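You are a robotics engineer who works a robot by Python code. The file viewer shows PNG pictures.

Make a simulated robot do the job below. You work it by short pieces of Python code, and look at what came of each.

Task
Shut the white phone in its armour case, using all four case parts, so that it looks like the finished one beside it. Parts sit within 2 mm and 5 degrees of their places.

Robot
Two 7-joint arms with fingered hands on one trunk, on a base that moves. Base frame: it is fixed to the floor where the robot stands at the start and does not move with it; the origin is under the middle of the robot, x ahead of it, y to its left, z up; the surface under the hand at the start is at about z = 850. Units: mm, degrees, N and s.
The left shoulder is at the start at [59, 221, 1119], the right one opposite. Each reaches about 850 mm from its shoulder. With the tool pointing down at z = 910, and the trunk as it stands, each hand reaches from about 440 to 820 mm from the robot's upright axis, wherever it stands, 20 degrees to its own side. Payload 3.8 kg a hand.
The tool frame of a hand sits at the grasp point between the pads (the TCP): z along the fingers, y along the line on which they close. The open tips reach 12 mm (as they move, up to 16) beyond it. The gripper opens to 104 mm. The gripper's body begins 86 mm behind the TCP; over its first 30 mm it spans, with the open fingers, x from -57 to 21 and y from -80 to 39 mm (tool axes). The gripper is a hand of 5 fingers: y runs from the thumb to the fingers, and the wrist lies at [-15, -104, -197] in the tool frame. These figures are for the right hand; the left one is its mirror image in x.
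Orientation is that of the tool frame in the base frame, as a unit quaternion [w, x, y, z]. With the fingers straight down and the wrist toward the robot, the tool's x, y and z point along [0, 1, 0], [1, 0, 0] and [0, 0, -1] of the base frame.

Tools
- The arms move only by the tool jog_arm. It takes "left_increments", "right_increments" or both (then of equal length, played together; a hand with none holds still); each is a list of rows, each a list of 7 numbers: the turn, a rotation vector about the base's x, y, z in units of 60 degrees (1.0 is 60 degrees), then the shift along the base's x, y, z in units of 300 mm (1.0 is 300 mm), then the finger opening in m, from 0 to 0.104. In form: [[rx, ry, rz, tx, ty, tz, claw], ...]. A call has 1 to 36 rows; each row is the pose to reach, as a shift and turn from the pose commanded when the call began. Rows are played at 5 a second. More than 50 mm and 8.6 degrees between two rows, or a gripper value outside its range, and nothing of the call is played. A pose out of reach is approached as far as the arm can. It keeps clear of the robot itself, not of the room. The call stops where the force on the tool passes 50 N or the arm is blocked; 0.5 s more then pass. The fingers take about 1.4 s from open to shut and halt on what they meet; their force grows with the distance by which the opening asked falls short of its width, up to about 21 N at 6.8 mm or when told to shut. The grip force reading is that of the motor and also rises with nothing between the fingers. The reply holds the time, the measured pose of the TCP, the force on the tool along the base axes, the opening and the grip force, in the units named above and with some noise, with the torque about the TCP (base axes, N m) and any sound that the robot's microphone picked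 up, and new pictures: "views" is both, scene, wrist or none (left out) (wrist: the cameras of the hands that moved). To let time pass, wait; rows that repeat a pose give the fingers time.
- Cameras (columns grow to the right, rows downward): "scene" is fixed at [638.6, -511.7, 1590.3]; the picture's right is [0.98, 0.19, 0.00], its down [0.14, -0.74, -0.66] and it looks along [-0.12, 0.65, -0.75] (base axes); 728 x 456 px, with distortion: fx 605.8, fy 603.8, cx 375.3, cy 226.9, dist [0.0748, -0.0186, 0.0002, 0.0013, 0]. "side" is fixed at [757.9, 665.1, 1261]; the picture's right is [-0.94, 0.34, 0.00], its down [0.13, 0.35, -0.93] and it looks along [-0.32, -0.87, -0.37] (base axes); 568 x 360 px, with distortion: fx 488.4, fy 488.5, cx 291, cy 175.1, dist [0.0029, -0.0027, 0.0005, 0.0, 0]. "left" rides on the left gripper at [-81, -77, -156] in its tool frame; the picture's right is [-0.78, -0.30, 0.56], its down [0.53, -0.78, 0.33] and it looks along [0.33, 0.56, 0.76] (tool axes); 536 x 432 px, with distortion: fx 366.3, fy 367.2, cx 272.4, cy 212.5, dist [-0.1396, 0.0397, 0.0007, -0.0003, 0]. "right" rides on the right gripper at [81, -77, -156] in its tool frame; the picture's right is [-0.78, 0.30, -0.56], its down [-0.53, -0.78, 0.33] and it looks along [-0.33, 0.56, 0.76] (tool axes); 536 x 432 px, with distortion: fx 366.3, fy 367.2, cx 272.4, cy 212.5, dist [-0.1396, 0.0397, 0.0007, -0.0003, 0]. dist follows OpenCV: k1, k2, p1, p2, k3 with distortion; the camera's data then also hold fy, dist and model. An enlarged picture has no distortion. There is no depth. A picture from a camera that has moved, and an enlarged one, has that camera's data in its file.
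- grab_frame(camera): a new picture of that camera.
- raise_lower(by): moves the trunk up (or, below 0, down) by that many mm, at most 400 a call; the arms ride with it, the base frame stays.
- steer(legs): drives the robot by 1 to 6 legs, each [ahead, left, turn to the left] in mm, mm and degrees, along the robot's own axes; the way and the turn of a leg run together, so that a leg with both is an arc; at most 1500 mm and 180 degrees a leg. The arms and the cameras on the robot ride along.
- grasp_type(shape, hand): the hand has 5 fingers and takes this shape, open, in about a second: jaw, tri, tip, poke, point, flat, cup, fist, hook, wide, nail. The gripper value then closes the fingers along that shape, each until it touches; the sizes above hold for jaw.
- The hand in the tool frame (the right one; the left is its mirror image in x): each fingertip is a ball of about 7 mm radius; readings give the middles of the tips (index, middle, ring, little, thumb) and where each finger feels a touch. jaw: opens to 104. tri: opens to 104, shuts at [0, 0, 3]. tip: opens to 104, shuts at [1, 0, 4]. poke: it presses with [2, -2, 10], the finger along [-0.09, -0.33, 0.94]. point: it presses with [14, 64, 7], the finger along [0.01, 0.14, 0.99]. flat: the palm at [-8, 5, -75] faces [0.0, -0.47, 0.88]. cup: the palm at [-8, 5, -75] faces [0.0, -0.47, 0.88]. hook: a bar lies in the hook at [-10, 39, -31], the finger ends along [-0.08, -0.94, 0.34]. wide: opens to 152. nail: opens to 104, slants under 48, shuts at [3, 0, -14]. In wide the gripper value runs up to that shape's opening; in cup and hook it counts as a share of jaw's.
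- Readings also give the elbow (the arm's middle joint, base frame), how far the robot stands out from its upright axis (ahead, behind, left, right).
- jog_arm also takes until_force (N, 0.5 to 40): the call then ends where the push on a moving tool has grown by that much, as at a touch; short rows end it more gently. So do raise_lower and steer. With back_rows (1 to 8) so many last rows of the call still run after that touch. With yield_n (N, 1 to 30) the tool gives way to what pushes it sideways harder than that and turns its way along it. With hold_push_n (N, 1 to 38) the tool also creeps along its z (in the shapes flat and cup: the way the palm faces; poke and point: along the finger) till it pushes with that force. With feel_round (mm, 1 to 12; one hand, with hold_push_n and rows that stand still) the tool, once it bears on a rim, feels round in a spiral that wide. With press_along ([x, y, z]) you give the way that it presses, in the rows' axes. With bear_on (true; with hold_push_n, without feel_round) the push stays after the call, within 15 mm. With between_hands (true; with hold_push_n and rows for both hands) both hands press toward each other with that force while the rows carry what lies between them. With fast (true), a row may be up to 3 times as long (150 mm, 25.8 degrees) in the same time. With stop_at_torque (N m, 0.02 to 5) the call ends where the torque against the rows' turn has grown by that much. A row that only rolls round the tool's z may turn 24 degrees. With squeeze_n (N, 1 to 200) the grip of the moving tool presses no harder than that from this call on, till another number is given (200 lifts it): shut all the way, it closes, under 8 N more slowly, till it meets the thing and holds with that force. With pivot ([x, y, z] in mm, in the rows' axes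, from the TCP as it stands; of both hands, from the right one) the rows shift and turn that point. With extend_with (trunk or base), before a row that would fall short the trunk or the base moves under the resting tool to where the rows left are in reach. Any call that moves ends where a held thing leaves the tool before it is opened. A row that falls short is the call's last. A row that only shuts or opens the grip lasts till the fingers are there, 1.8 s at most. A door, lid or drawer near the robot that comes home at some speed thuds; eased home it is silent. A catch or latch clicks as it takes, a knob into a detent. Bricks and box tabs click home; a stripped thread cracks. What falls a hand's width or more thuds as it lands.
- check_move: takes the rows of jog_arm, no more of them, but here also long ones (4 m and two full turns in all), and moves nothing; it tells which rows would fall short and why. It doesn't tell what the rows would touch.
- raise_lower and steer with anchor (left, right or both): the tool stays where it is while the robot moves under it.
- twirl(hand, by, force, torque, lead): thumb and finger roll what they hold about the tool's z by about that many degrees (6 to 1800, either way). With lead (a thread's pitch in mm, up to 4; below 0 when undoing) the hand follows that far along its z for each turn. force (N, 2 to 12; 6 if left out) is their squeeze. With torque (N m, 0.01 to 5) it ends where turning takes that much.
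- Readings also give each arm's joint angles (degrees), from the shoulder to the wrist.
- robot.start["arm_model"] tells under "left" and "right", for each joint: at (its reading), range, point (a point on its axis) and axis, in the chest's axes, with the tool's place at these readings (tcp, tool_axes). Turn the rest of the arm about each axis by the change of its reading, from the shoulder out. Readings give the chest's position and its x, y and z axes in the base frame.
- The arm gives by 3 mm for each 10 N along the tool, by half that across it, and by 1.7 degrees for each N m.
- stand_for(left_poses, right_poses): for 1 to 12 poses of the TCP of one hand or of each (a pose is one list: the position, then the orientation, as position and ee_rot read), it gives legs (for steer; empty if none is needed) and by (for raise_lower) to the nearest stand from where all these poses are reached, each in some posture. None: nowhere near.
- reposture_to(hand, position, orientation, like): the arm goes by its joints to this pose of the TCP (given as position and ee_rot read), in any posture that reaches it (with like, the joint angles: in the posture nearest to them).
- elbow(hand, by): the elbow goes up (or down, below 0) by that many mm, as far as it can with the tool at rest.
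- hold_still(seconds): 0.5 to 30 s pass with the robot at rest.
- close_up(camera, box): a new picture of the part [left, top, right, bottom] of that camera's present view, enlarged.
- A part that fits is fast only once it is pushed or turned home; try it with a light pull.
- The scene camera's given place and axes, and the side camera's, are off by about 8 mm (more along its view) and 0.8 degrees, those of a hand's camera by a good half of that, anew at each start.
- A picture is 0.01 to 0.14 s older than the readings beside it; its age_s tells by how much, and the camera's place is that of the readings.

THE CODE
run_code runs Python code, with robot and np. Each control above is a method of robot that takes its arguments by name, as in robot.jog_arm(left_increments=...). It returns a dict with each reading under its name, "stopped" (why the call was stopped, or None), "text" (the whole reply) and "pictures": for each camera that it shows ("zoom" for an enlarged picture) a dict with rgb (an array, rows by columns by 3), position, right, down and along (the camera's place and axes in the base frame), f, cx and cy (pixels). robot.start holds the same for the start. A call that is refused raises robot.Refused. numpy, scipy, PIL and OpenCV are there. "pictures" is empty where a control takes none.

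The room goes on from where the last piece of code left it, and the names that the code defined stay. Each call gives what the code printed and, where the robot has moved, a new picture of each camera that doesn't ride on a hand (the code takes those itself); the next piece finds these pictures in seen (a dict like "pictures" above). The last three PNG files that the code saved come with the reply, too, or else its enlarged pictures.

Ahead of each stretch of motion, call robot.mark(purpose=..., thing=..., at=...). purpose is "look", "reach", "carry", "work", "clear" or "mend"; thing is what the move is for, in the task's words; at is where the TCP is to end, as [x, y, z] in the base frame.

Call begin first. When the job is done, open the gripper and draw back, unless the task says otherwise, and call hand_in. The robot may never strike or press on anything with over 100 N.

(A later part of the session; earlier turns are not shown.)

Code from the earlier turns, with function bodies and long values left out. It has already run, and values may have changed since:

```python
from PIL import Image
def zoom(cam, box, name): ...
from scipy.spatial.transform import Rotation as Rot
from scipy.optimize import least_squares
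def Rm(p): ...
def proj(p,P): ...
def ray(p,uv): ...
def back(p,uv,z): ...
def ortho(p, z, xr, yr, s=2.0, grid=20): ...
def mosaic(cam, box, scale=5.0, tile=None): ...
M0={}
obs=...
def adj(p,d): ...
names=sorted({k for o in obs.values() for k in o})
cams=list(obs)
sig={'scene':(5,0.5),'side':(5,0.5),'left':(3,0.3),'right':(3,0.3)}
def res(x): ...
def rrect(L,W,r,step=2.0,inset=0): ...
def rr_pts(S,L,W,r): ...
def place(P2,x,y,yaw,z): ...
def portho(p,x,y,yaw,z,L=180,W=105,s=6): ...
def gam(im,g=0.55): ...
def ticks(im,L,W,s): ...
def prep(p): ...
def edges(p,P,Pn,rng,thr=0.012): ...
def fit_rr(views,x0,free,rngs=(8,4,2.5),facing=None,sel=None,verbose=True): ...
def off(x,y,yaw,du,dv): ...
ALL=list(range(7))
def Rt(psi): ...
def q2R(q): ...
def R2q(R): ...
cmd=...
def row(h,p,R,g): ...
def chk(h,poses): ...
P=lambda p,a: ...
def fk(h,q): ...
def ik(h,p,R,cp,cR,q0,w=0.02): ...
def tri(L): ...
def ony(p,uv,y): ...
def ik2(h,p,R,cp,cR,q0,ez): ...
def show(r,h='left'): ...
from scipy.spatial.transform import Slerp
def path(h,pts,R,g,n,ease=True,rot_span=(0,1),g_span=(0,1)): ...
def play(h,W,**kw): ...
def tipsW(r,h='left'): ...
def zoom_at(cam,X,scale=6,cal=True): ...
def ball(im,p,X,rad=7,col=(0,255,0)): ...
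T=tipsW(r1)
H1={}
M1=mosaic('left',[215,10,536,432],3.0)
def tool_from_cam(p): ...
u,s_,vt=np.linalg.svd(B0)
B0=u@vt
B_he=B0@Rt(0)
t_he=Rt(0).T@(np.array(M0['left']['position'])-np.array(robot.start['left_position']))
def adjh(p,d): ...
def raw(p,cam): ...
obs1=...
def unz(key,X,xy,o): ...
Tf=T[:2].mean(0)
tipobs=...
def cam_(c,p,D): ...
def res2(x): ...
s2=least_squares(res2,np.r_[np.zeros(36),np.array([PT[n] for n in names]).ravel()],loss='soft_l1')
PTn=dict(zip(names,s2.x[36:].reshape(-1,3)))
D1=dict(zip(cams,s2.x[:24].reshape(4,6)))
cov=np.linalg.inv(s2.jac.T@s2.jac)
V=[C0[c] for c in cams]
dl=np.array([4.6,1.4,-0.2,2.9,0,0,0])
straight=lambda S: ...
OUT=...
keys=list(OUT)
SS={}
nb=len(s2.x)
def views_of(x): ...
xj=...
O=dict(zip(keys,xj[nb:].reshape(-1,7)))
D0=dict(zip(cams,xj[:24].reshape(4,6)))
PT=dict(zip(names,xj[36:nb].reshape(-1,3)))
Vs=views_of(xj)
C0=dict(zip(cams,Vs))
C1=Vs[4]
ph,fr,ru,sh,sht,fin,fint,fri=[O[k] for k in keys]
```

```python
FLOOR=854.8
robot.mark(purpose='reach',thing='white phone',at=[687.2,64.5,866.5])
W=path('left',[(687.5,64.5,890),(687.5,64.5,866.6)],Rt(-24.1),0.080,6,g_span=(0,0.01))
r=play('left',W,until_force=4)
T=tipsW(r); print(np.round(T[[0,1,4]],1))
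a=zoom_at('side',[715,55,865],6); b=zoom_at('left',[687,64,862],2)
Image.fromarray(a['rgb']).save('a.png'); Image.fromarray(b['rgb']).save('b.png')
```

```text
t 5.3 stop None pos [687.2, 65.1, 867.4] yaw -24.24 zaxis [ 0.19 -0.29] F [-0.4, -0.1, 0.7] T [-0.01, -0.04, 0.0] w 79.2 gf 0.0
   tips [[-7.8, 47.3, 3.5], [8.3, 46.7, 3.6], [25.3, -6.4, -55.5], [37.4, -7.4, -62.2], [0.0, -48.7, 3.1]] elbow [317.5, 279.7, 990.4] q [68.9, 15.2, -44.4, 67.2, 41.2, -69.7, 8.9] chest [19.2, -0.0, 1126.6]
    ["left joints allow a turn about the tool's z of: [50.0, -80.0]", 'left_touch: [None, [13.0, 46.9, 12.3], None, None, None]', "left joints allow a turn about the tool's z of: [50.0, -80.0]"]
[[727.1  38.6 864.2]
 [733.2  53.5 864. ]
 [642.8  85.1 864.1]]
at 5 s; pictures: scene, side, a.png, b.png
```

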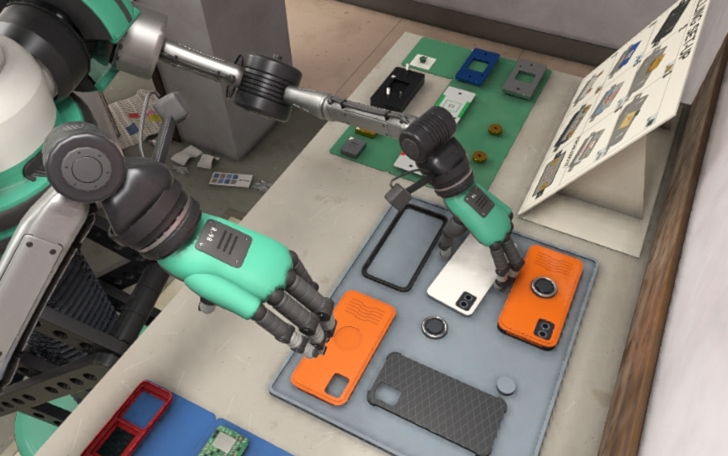

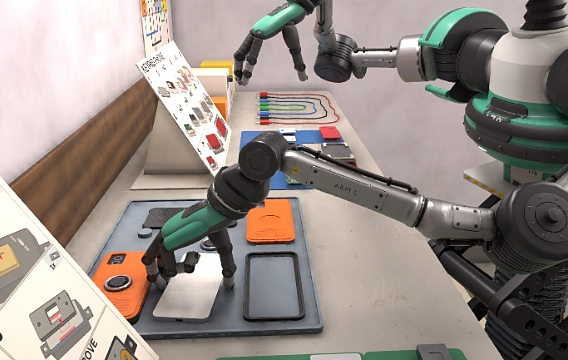

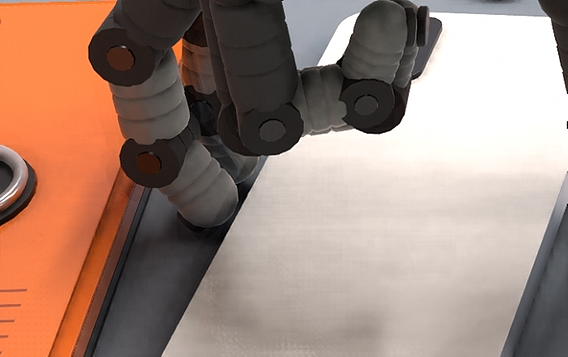

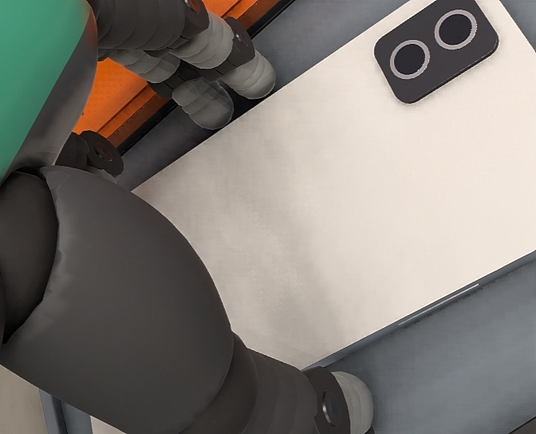

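```python
p0=cmd['left'][0]+[0,0,0.3]
r=play('left',[(p0,cmd['left'][1],0.0)]*3,squeeze_n=12)
a=zoom_at('side',[715,55,865],6); b=zoom_at('left',[687,64,862],2)
Image.fromarray(a['rgb']).save('a.png'); Image.fromarray(b['rgb']).save('b.png')
```

```text
t 7.0 stop None pos [687.2, 65.2, 867.2] yaw -24.24 zaxis [ 0.03 -0.25] F [0.8, 0.0, 0.8] T [0.0, 0.0, 0.0] w 68.1 gf 12.5
   tips [[-9.3, 42.6, 4.6], [8.2, 42.2, 4.5], [25.0, -7.5, -62.2], [36.0, -7.8, -69.1], [-0.6, -42.1, 3.0]] elbow [317.5, 279.7, 990.4] q [68.9, 15.2, -44.4, 67.1, 41.2, -69.8, 8.9] chest [19.3, -0.1, 1126.6]
    ["left joints allow a turn about the tool's z of: [50.0, -80.0]", 'left_mean force: [0.62, -0.22, 0.97]', 'left_touch: [[-8.4, 37.9, 3.9], [9.2, 38.2, 5.1], None, None, [0.1, -37.3, 3.7]]', "left joints allow a turn about the tool's z of: [50.0, -80.0]"]
at 7 s; pictures: scene, side, a.png, b.png
```

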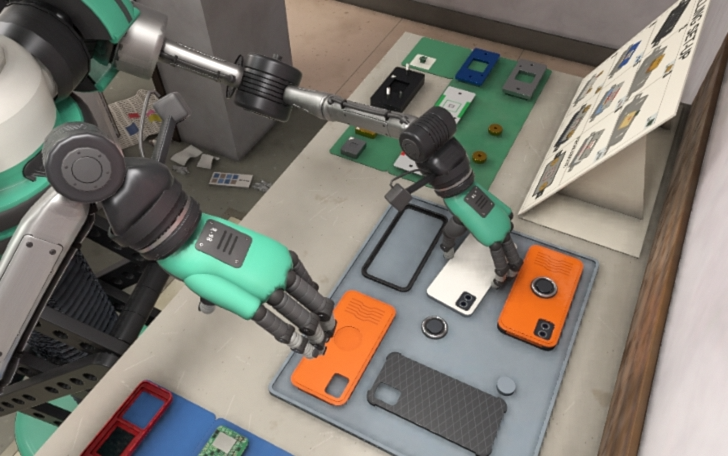

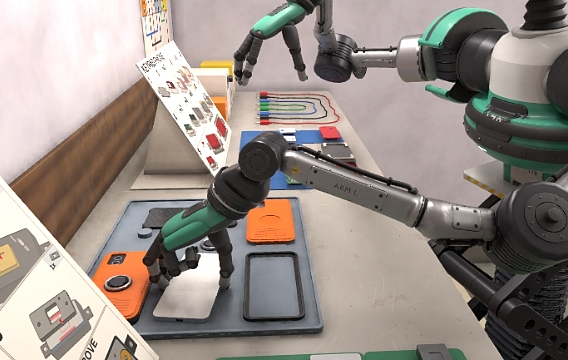

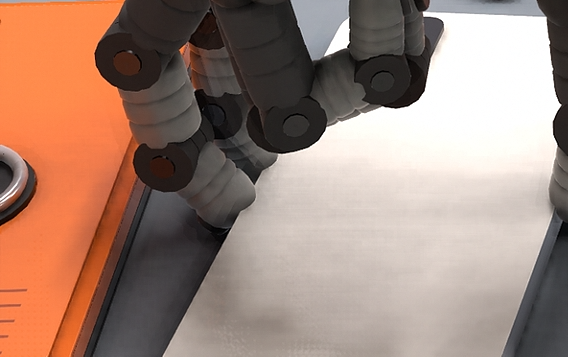

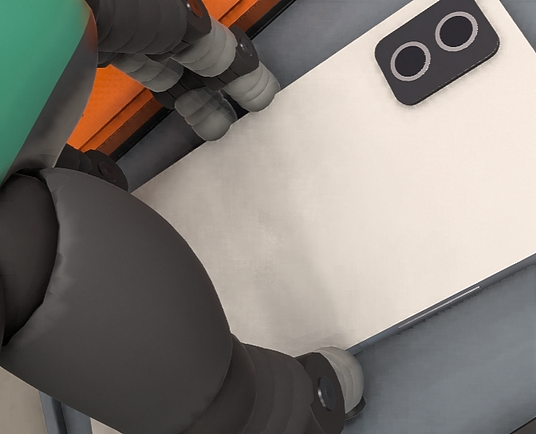

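```python
robot.mark(purpose='carry',thing='white phone into the black frame',at=[580.2,96,868.5])
W=path('left',[(687.5,64.5,905),(650,76,905),(580.2,95.8,905),(580.2,95.8,879)],Rt(-16.5),0.0,12,rot_span=(0.15,0.85))
r=play('left',W); rh=r
S1=mosaic('scene',[350,195,460,305],5); S2=mosaic('side',[225,235,325,330],5); S3=mosaic('left',[290,150,536,432],2.2)
Image.fromarray(S1['rgb']).save('a.png'); Image.fromarray(S2['rgb']).save('b.png'); Image.fromarray(S3['rgb']).save('c.png')
```

```text
t 8.6 stop stopped in row 6 (left hand): the held thing left the tool; the commanded pose is now the measured one pos [660.4, 71.1, 897.7] yaw -22.27 zaxis [ 0.06 -0.1 ] F [-1.1, -0.4, 0.5] T [-0.01, -0.02, -0.02] w 31.4 gf 0.1
   tips [[-8.7, 24.4, 4.5], [8.8, 25.5, 4.4], [25.6, -7.0, -56.2], [36.0, -8.7, -63.2], [-0.1, -22.3, 2.9]] elbow [309.6, 300.9, 988.1] q [68.2, 19.7, -44.2, 78.4, 41.1, -76.2, 15.4] chest [20.8, -0.7, 1126.3]
    ["left joints allow a turn about the tool's z of: [70.0, -100.0]", 'stopped in row 6 (left hand): the held thing left the tool; the commanded pose is now the measured one', "left joints allow a turn about the tool's z of: [70.0, -100.0]"]
at 10 s; pictures: scene, side, a.png, b.png, c.png
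```

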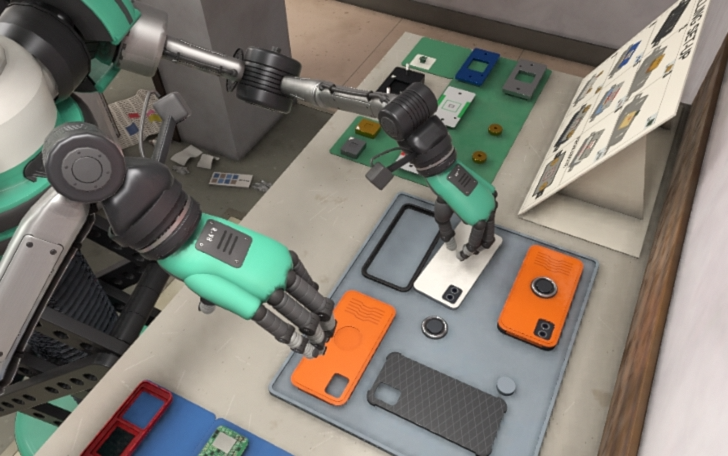

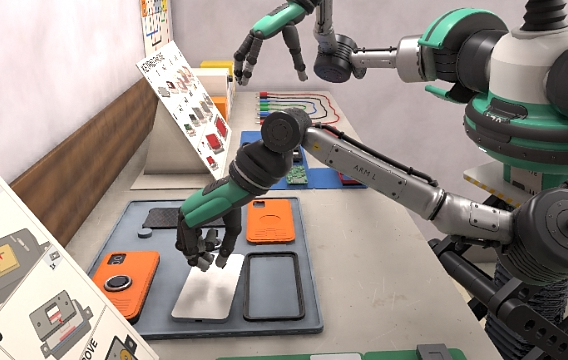

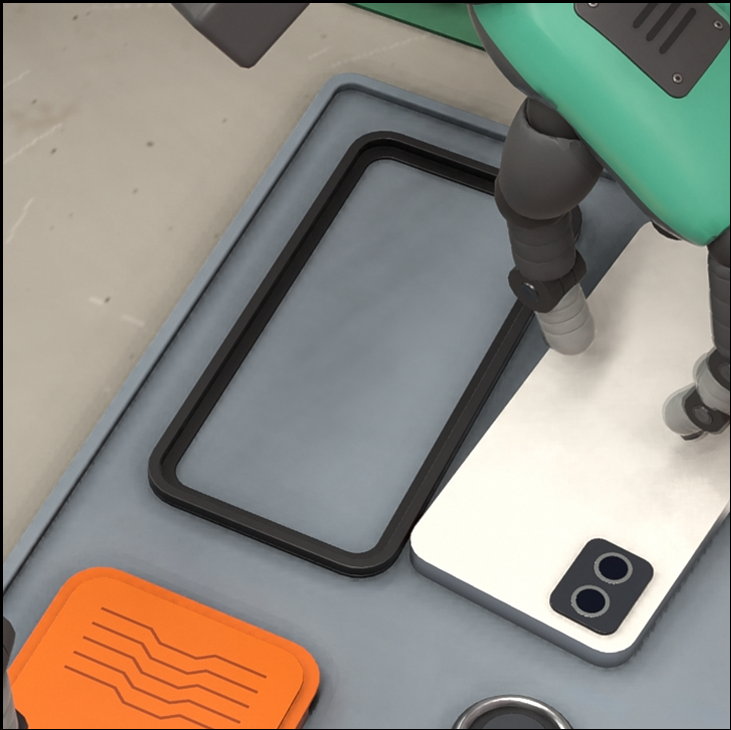

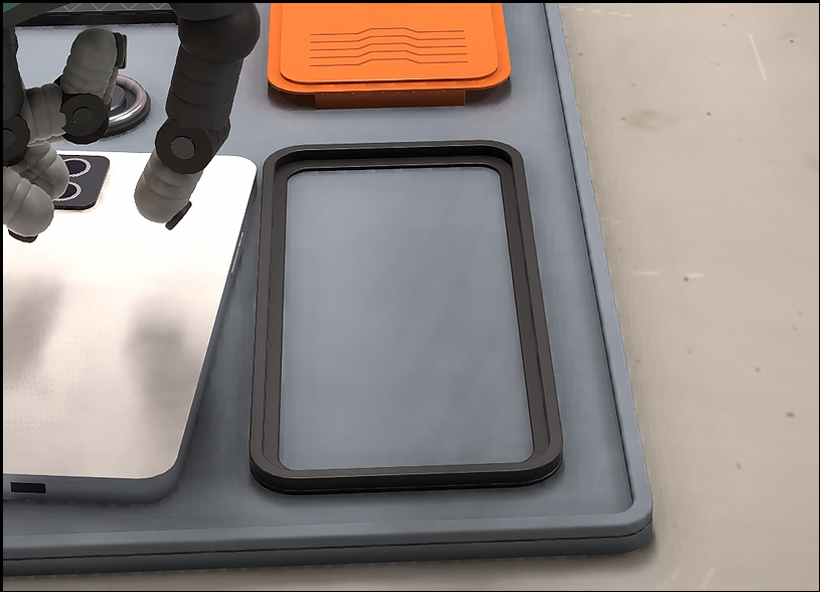

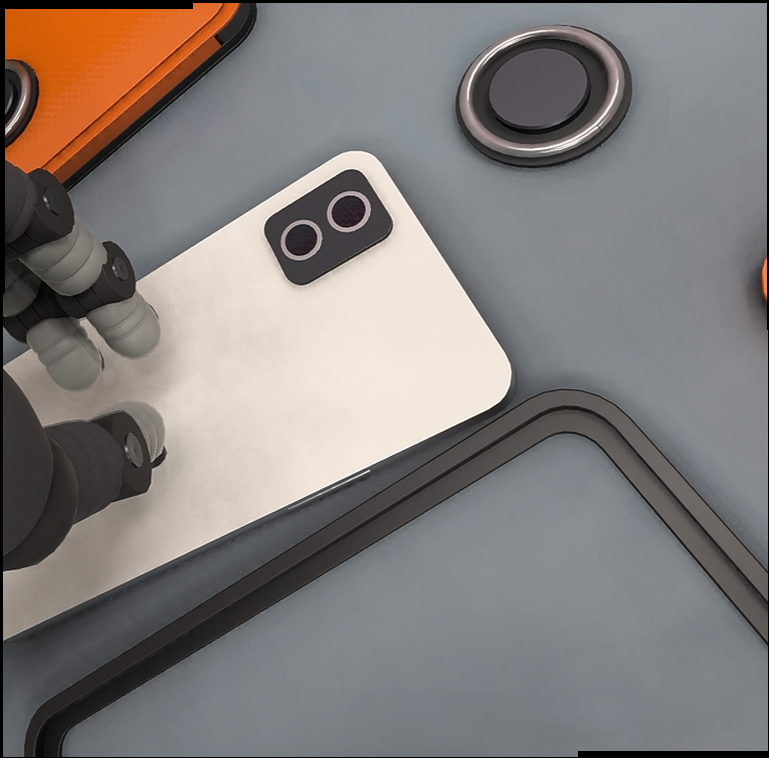

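```python
def cal(p,cam): return cam_(cam,p,D0)
S1=mosaic('scene',[350,195,520,325],5); S2=mosaic('side',[150,235,325,330],5)
Vn=[cal(S1,'scene'),cal(S2,'side'),cal(S3,'left')]
a=tri([(Vn[2],(301.5,240)),]+[(Vn[2],(301.5,240))]) if False else None
pA=back(Vn[2],(301.5,240),864.6)[0]; pB=back(Vn[2],(349,212),864.6)[0]
yaw0=np.degrees(np.arctan2(*(pB-pA)[[1,0]])); print(pA,pB,yaw0)
c0=pA[:2]-place(np.array([[53,20.2]]),0,0,yaw0,0)[0,:2]
ph2=fit_rr(Vn,[*c0,yaw0,*ph[3:]],[0,1,2],rngs=(15,8,4,2.5)); ph2=fit_rr(Vn,ph2,[0,1,2,3],rngs=(3,2))
fr2=fit_rr(Vn,fr,[0,1,2],facing=-1,rngs=(5,3,2)); fri2=fit_rr(Vn,fri,[0,1,2],rngs=(3,2))
def loc(o,X):
    c,s=np.cos(np.radians(o[2])),np.sin(np.radians(o[2])); d=np.array(X)[...,:2]-o[:2]
    return np.stack([d[...,0]*c+d[...,1]*s,-d[...,0]*s+d[...,1]*c],-1)
print('gap',loc(fr2,place(np.array([[-60,-37],[0,-37],[60,-37]]),*ph2[:4]))[:,1]-41.2)
```

```text
[662.85694935  16.20398371 864.6       ] [657.24424073   3.387738   864.6       ] -113.65039166683607
[ 665.37   73.17 -113.08  862.83  160.12   74.04    9.08] n 535 med 0.25
[ 665.38   73.21 -113.07  862.92  160.12   74.04    9.08] n 527 med 0.26
[ 580.33   95.61 -106.46  859.99  168.51   82.43   13.15] n 367 med 0.24
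[ 580.2    95.56 -106.46  859.98  161.44   75.45    9.71] n 489 med 0.27
gap [16.86399107  9.96021196  3.05643286]
at 10 s; pictures: 144_zoom.png, 145_zoom.png, 146_zoom.png
```

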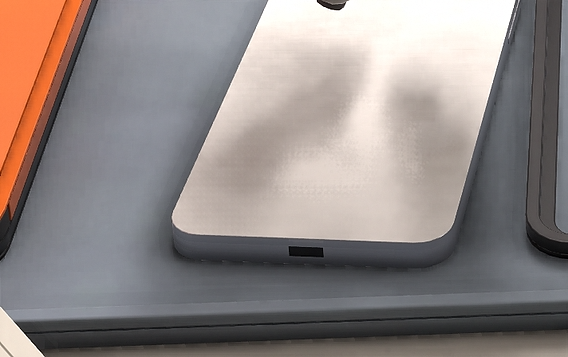

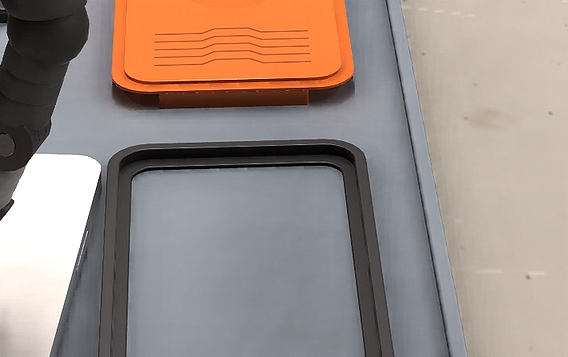

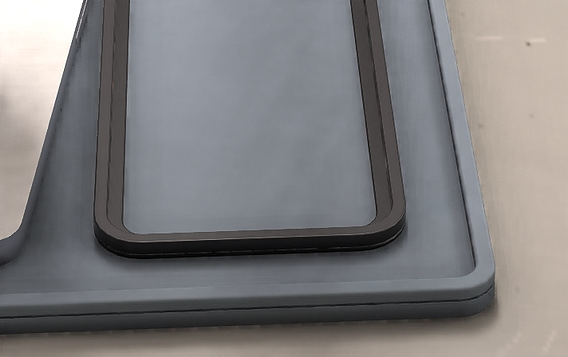

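```python
def Rtt(psi,tilt):
    # tilt>0: thumb (tool -y) lower
    return Rt(psi)@Rot.from_euler('x',-tilt,degrees=True).as_matrix()
print(Rtt(-23,1.5)@[0,-49.5,3],Rt(-23)@[0,-49.5,3])
psi=ph2[2]+90; Rg=Rtt(psi,1.5); th=Rg@np.array([-0.3,-49.5,3.0])
def thumb_at(v,hh): return place(np.array([[0,-37+v]]),*ph2[:3],FLOOR+hh)[0]-th
robot.mark(purpose='mend',thing='white phone, nudged clear of the frame and gripped anew',at=[float(x) for x in thumb_at(5,6.6)])
A=thumb_at(-8,17)
W=path('left',[A+[0,0,22],A],Rg,0.082,7,g_span=(0,0.01))
W+=[(thumb_at(v,hh),Rg,0.082) for v,hh in [(-6.5,14),(-3,13.3),(0.5,13),(3,11.5),(4.5,9),(5,7.4),(5,6.6)]]
for w in W: print(np.round(w[0],1),end='')
r=play('left',W)
a=zoom_at('side',[680,66,865],5); b=zoom_at('left',[680,66,862],2)
Image.fromarray(a['rgb']).save('a.png'); Image.fromarray(b['rgb']).save('b.png')
print(np.round(tipsW(r)[[0,1,4]],1))
```

```text
[-45.47708824  19.30387867  -4.29473092] [-45.56499025  19.34119086  -3.        ]
[661.8  71.2 897.6][665.1  71.4 895.9][667.6  71.6 891.6][668.9  71.7 886.3][669.4  71.7 881.2][669.5  71.8 877.5][669.5  71.8 876.1][670.9  71.2 873.1][674.1  69.8 872.4][677.4  68.4 872.1][679.7  67.4 870.6][681.   66.9 868.1][681.5  66.7 866.5][681.5  66.7 865.7]t 12.9 stop None pos [679.3, 67.3, 871.9] yaw -28.51 zaxis [ 1.1  -0.28] F [-6.3, 2.1, 8.9] T [0.25, 0.46, 0.05] w 82.4 gf 0.2
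   tips [[-9.0, 47.8, 3.9], [9.5, 47.9, 4.5], [25.2, -7.1, -55.0], [36.0, -8.7, -63.2], [-0.2, -52.0, 2.4]] elbow [314.6, 287.3, 987.8] q [68.3, 17.3, -44.3, 69.8, 44.4, -69.3, 4.8] chest [18.6, -0.5, 1124.9]
    ["left joints allow a turn about the tool's z of: [50.0, -100.0]", 'left_touch: [None, None, None, None, [0.1, -51.3, 6.8]]', "left joints allow a turn about the tool's z of: [50.0, -100.0]"]
[[717.1  36.6 868.9]
 [726.   52.8 868.4]
 [633.6  91.9 868.5]]
at 13 s; pictures: scene, side, a.png, b.png
```

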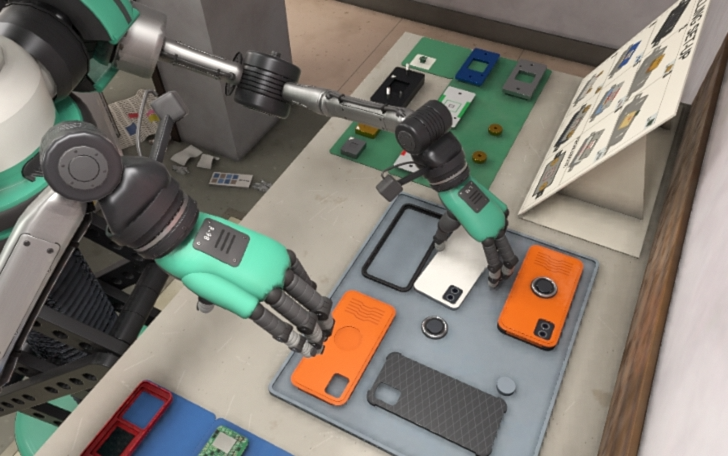

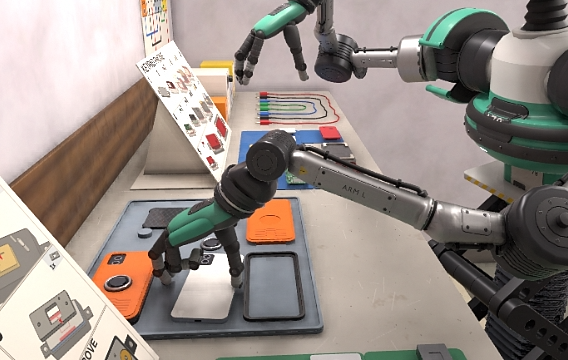

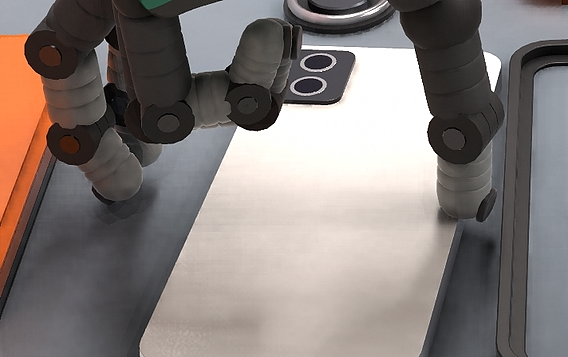

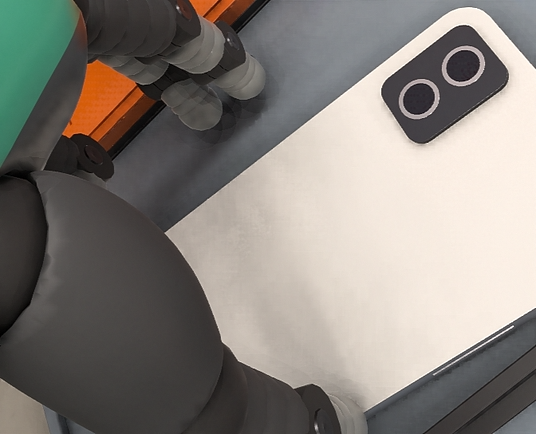

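```python
def play(h,W,**kw):
    rows=[row(h,*w) for w in W]
    r=robot.jog_arm(**{h+'_increments':rows},**kw)
    if r['stopped'] is None and 'hold_push_n' not in kw and 'yield_n' not in kw:
        cmd[h]=[np.array(W[-1][0],float),W[-1][1],W[-1][2]]
    elif r['stopped'] is None:
        cmd[h]=[np.array(r[h+'_position'],float),W[-1][1],W[-1][2]]
    else:
        cmd[h]=[np.array(r[h+'_position'],float),q2R(r[h+'_ee_rot']),W[-1][2]]
    show(r,h); return r
# true commanded rotation: relative turn applied to the pose measured at the stop
cmd['left'][1]=Rg@Rt(-16.5).T@q2R(rh['left_ee_rot'])
print(np.degrees(np.arctan2(cmd['left'][1][1,1],cmd['left'][1][0,1])), np.degrees(cmd['left'][1][:2,2]))
def look(scene=[350,195,520,325],side=[150,235,325,330],left=[290,150,536,432],ss=4,save=True):
    V=[]
    if scene: V.append(cal(mosaic('scene',scene,ss),'scene'))
    if side: V.append(cal(mosaic('side',side,ss),'side'))
    if left: V.append(cal(mosaic('left',left,2.2),'left'))
    if save:
        for v,n in zip(V,'abc'): Image.fromarray(v['rgb']).save(n+'.png')
    return V
Vn=look()
ph3=fit_rr(Vn,ph2,[0,1,2],rngs=(25,15,8,4,2.5)); ph3=fit_rr(Vn,ph3,[0,1,2,3],rngs=(3,2))
fr2=fit_rr(Vn,fr,[0,1,2],facing=-1,rngs=(5,3,2))
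print('gap',loc(fr2,place(np.array([[-60,-37],[0,-37],[60,-37]]),*ph3[:4]))[:,1]-41.2)
print('thumb in phone frame',loc(ph3,tipsW(r)[4]))
```

```text
-28.840376200022366 [ 1.43244553 -0.68953143]
[ 666.     73.09 -113.04  862.92  160.12   74.04    9.08] n 394 med 0.23
[ 666.     73.09 -113.04  862.9   160.12   74.04    9.08] n 392 med 0.25
[ 580.29   95.62 -106.42  859.99  168.51   82.43   13.15] n 288 med 0.25
gap [17.53955986 10.62968572  3.71981158]
thumb in phone frame [ -4.63944782 -37.22243189]
at 13 s; pictures: a.png, b.png, c.png
```

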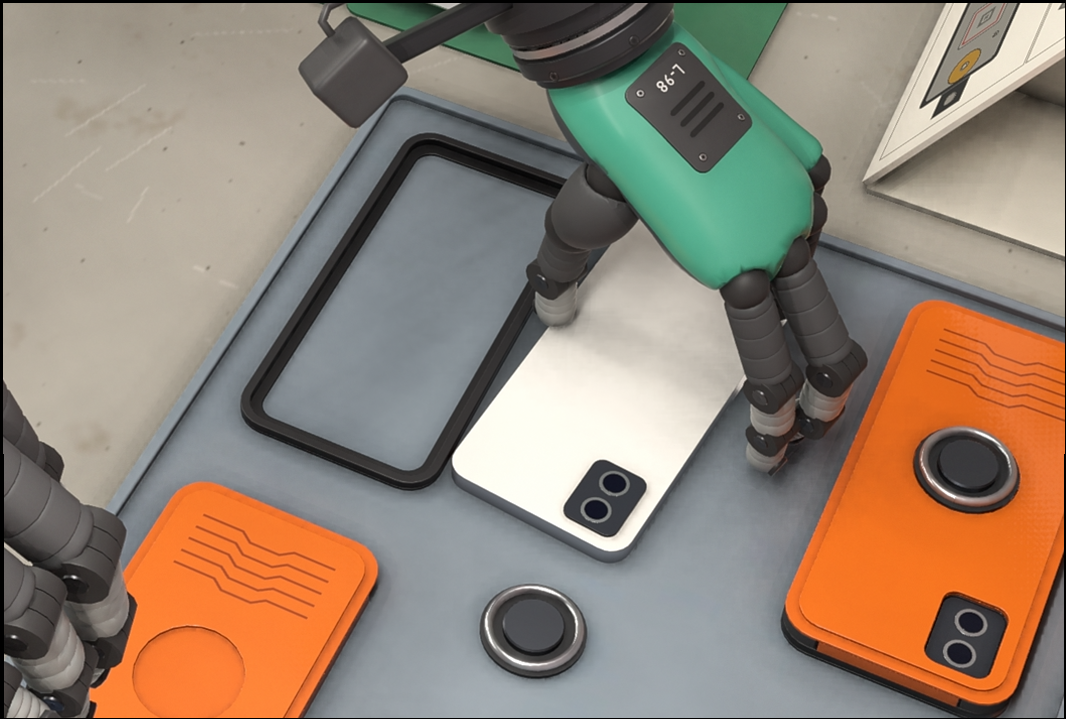

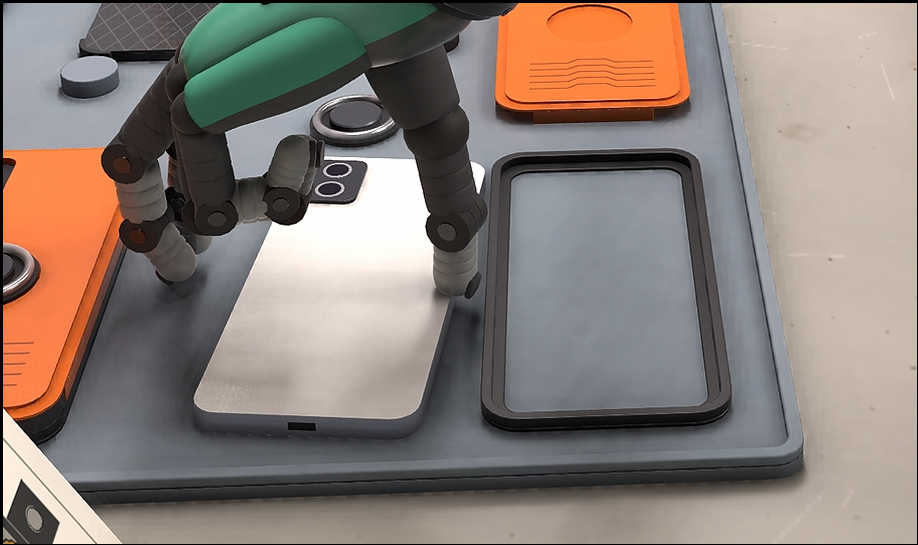

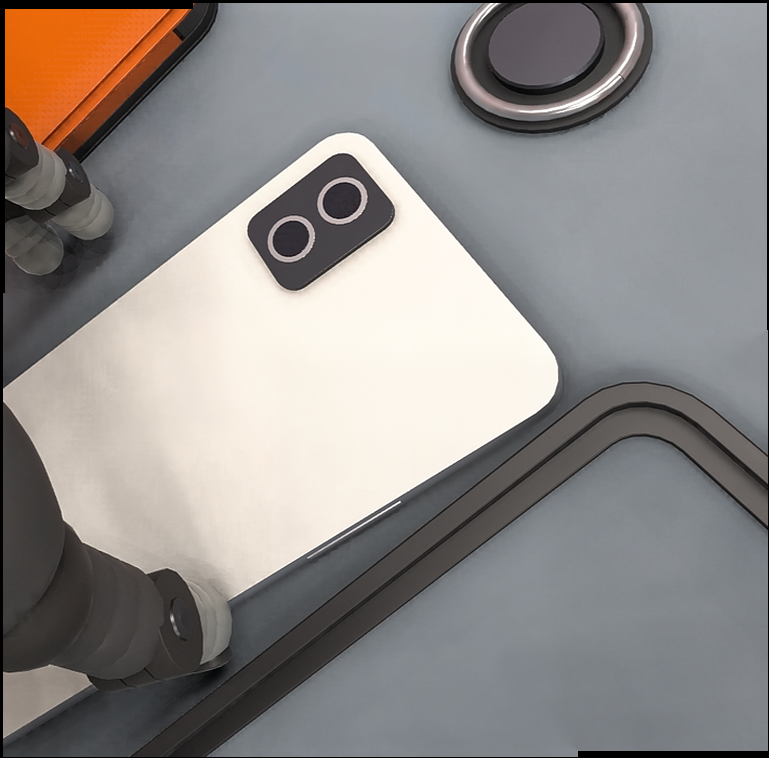

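```python
ph2=ph3; psi=ph2[2]+90; Rg=Rtt(psi,1.5); th=Rg@np.array([-0.3,-49.5,3.0])
def thumb_at(v,hh,u=-2): return place(np.array([[u,-37+v]]),*ph2[:3],FLOOR+hh)[0]-th
robot.mark(purpose='mend',thing='white phone, nudged clear of the frame',at=[float(x) for x in thumb_at(5.5,11.3)])
Sl=Slerp([0,1],Rot.from_matrix([cmd['left'][1],Rg]))
W=[(thumb_at(v,hh,u),Sl(f).as_matrix(),0.082) for v,hh,u,f in [(0,15.5,-4.5,0),(-3,17,-3.5,.5),(-7,16,-2.5,1),(-7.6,13,-2,1),(-7.6,11.3,-2,1),(-7,11.1,-2,1),(-4,11.2,-2,1),(-0.5,11.2,-2,1),(3,11.2,-2,1),(5.5,11.3,-2,1)]]
r=play('left',W)
print(np.round(tipsW(r)[[0,1,4]],1))
Vn=look()
ph3=fit_rr(Vn,[*off(*ph2[:3],0,9),*ph2[2:]],[0,1,2],rngs=(40,25,15,8,4,2.5))
fr2=fit_rr(Vn,fr,[0,1,2],facing=-1,rngs=(10,5,3,2))
print('gap',loc(fr2,place(np.array([[-60,-37],[0,-37],[60,-37]]),*ph3[:4]))[:,1]-41.2)
print('thumb in phone frame',loc(ph3,tipsW(r)[4]))
```

```text
t 15.4 stop None pos [684.6, 68.2, 871.2] yaw -23.10 zaxis [ 1.62 -0.58] F [-2.0, 0.7, 1.2] T [0.06, 0.05, 0.03] w 84.3 gf 0.0
   tips [[-9.0, 47.8, 3.9], [9.5, 47.9, 4.5], [25.2, -7.1, -55.0], [36.0, -8.7, -63.2], [0.5, -51.3, 3.1]] elbow [312.7, 289.1, 987.8] q [67.9, 16.9, -44.4, 70.7, 40.1, -69.5, 11.3] chest [19.6, 0.6, 1126.0]
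    ["left joints allow a turn about the tool's z of: [50.0, -90.0]", 'left_touch: [None, None, None, None, [-0.8, -45.5, 7.1]]', "left joints allow a turn about the tool's z of: [50.0, -90.0]"]
[[725.1  41.1 868.7]
 [732.5  58.1 868.2]
 [637.7  88.7 866.6]]
[ 674.64   68.49 -115.67  862.9   160.12   74.04    9.08] n 375 med 0.69
[ 580.36   95.61 -106.44  859.99  168.51   82.43   13.15] n 289 med 0.24
gap [29.99148445 20.3732143  10.75494415]
thumb in phone frame [ -2.26748911 -42.0509149 ]
at 15 s; pictures: scene, side, a.png, b.png, c.png
```

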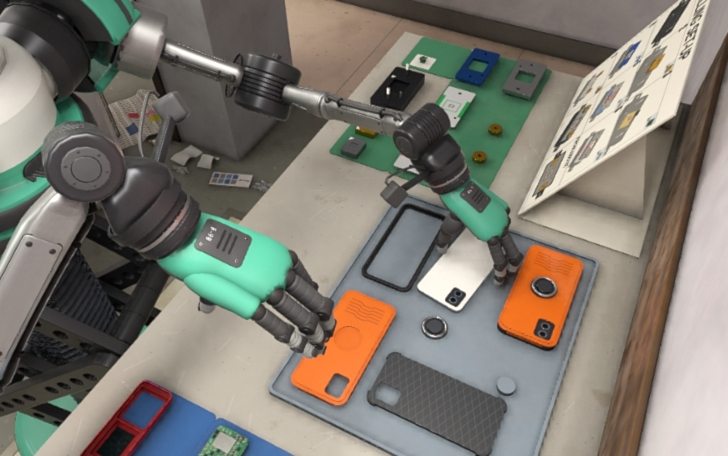

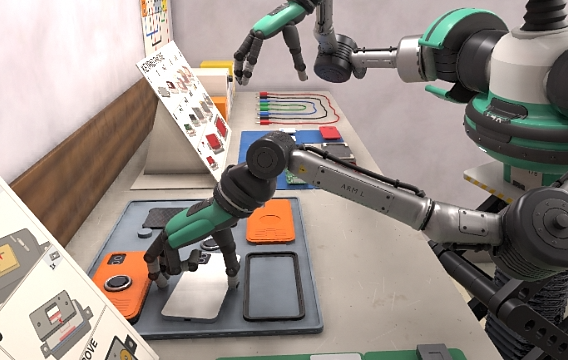

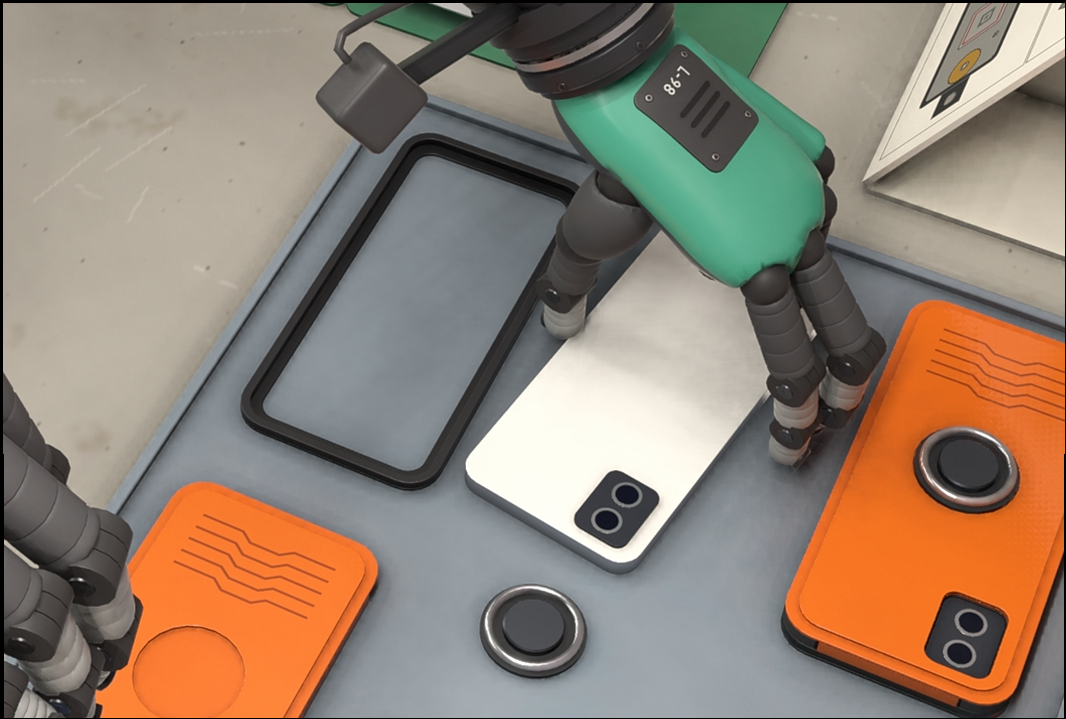

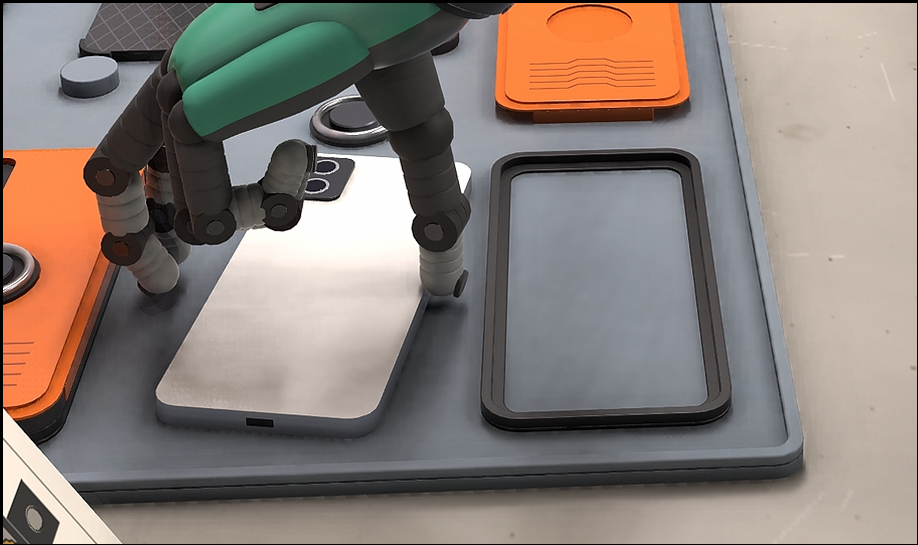

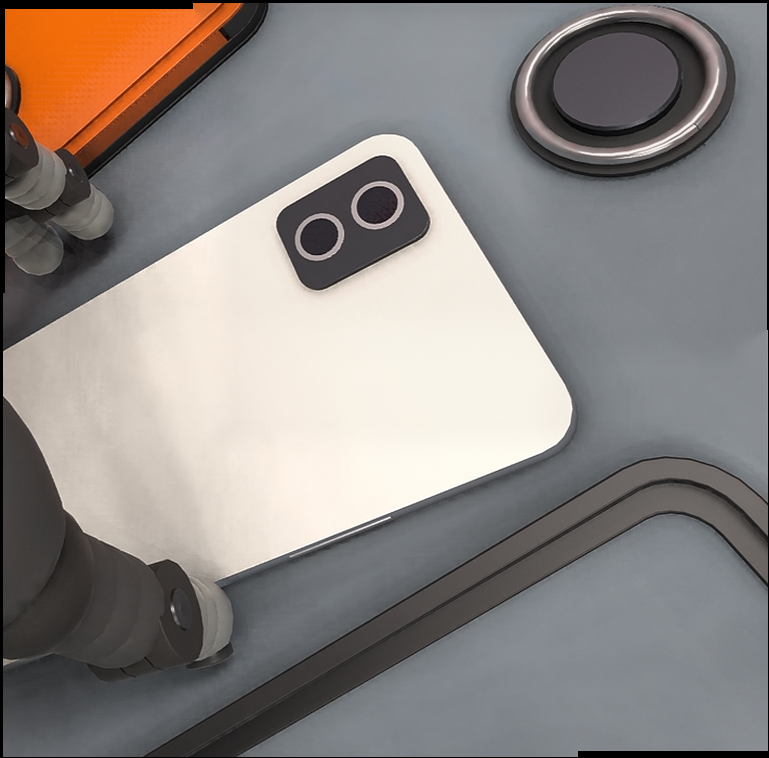

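```python
for v in Vn: fit_rr([v],ph3,[0,1,2],rngs=(6,4,2.5))
ph3=fit_rr(Vn,ph3,[0,1,2,3],rngs=(6,4,2.5))
psi=ph3[2]+90; Rg=Rtt(psi,1.5)
def at(o,u,v,z): return place(np.array([[u,v]]),*o[:3],z)[0]
robot.mark(purpose='mend',thing='white phone, gripped anew lower down',at=[float(x) for x in at(ph3,0,2,865.3)])
W=[(at(ph3,0,3.2,871),Rg,0.082),(at(ph3,0.3,2.0,870),Rg,0.078),(at(ph3,0.3,2.0,867.5),Rg,0.078),(at(ph3,0.3,2.0,865.5),Rg,0.078),(at(ph3,0.3,2.0,864.3),Rg,0.078),(at(ph3,0.3,2.0,864.3),Rg,0.078)]
r=play('left',W)
T=tipsW(r); print(np.round(np.c_[loc(ph3,T[[0,1,4]]),T[[0,1,4],2]-FLOOR],1))
a=zoom_at('side',[675,68,865],5); Image.fromarray(a['rgb']).resize((1136,714),Image.LANCZOS).save('a.png')
```

```text
[ 674.13   68.56 -116.31  862.9   160.12   74.04    9.08] n 167 med 0.23
[ 674.21   68.61 -116.33  862.9   160.12   74.04    9.08] n 168 med 0.02
[ 675.47   68.38 -116.4   862.9   160.12   74.04    9.08] n 132 med 0.25
[ 674.65   68.68 -115.72  863.21  160.12   74.04    9.08] n 410 med 0.77
t 17.1 stop None pos [677.2, 67.5, 867.1] yaw -25.74 zaxis [ 1.45 -0.58] F [1.4, 0.0, 6.2] T [0.13, 0.24, -0.06] w 73.2 gf 1.0
   tips [[-8.6, 42.7, 4.6], [9.0, 42.7, 4.1], [25.0, -6.4, -61.8], [35.9, -7.5, -67.5], [0.8, -44.0, 3.0]] elbow [309.0, 290.3, 982.6] q [66.8, 17.9, -44.3, 72.5, 41.7, -69.6, 9.0] chest [19.4, 0.5, 1126.0]
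    ["left joints allow a turn about the tool's z of: [50.0, -90.0]", 'left_touch: [None, [9.3, 36.2, 5.1], None, None, [-1.2, -48.0, 9.9]]', "left joints allow a turn about the tool's z of: [50.0, -90.0]"]
[[  8.6  45.6   8.8]
 [ -9.   45.6   9.4]
 [ -0.9 -41.1   8.1]]
at 17 s; pictures: scene, side, a.png
```

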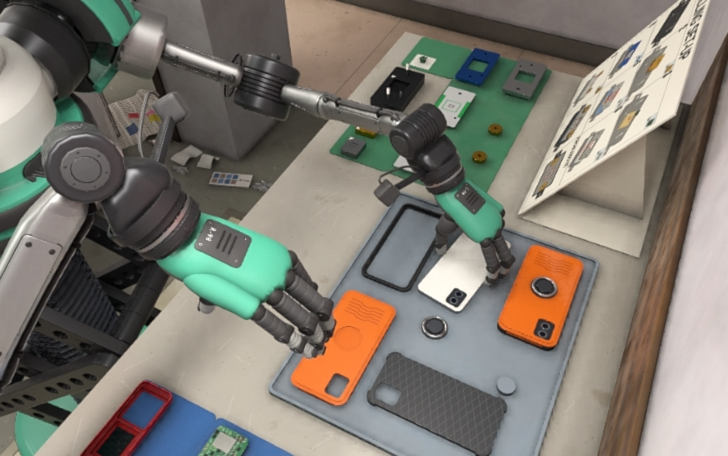

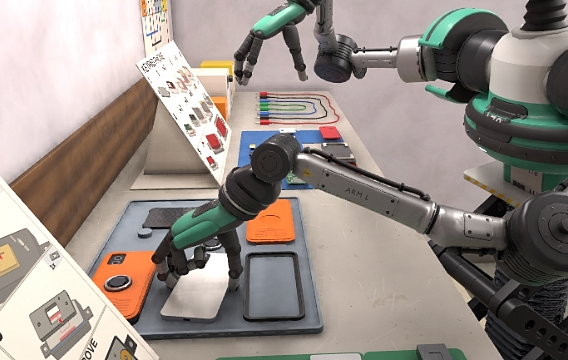

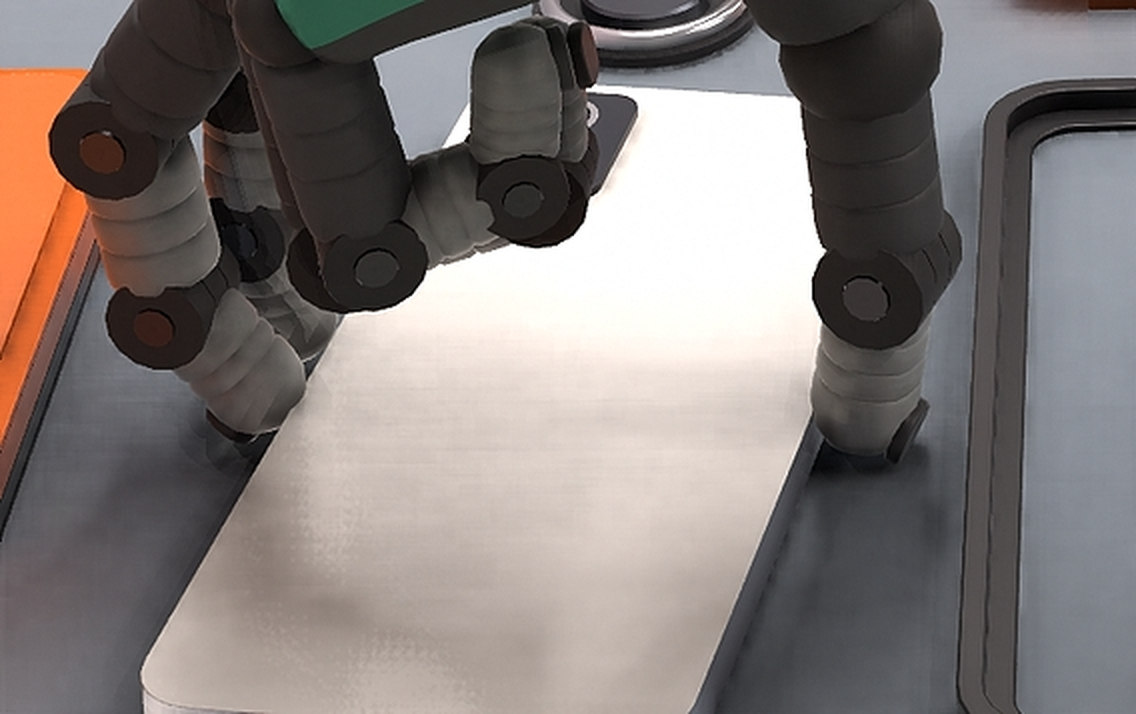

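```python
Rg=Rtt(psi-0.3,0.9); pg=at(ph3,0.3,1.6,865.2)
r=play('left',[(pg,Rg,0.0)]*3,squeeze_n=10)
robot.mark(purpose='carry',thing='white phone into the black frame',at=[580.2,96,868.5])
W=[(pg+[0,0,dz],Rg,0.0) for dz in (1.5,3,5,7,8,8,8)]
r=play('left',W)
a=zoom_at('side',[675,68,865],3); Image.fromarray(a['rgb']).resize((1136,714),Image.LANCZOS).save('a.png')
```

```text
t 18.1 stop None pos [676.9, 67.6, 867.2] yaw -25.83 zaxis [ 1.13 -0.51] F [-0.3, 0.0, 2.8] T [0.04, 0.13, 0.01] w 73.9 gf 9.8
   tips [[-8.8, 41.9, 3.8], [9.0, 42.4, 4.1], [25.1, -6.2, -64.1], [35.3, -6.5, -69.4], [-0.1, -43.2, 4.0]] elbow [310.3, 293.4, 981.4] q [67.0, 17.8, -44.3, 72.2, 41.8, -70.0, 8.8] chest [19.5, 0.6, 1126.0]
    ["left joints allow a turn about the tool's z of: [50.0, -90.0]", 'left_mean force: [-0.44, 0.04, 3.65]', 'left_touch: [[-8.7, 38.1, 5.0], [9.7, 36.6, 5.0], None, None, [-0.9, -40.4, 5.7]]', "left joints allow a turn about the tool's z of: [50.0, -90.0]"]
t 20.0 stop None pos [675.7, 67.6, 873.6] yaw -25.74 zaxis [ 1.23 -0.45] F [0.5, -0.5, -1.0] T [0.01, -0.01, 0.02] w 65.1 gf 9.5
   tips [[-9.2, 37.7, 4.7], [9.0, 40.1, 3.8], [25.3, -5.6, -65.2], [36.5, -5.0, -71.0], [-0.9, -38.5, 2.6]] elbow [310.2, 288.7, 984.8] q [67.4, 17.7, -44.1, 72.5, 41.9, -70.5, 9.0] chest [20.1, 0.5, 1125.9]
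    ["left joints allow a turn about the tool's z of: [50.0, -90.0]", 'left_mean force: [-0.11, -0.07, -0.95]', 'left_touch: [[-12.3, 38.5, 12.0], [8.9, 40.1, 12.3], None, None, [0.5, -34.2, 4.5]]', "left joints allow a turn about the tool's z of: [50.0, -90.0]"]
at 20 s; pictures: scene, side, a.png
```

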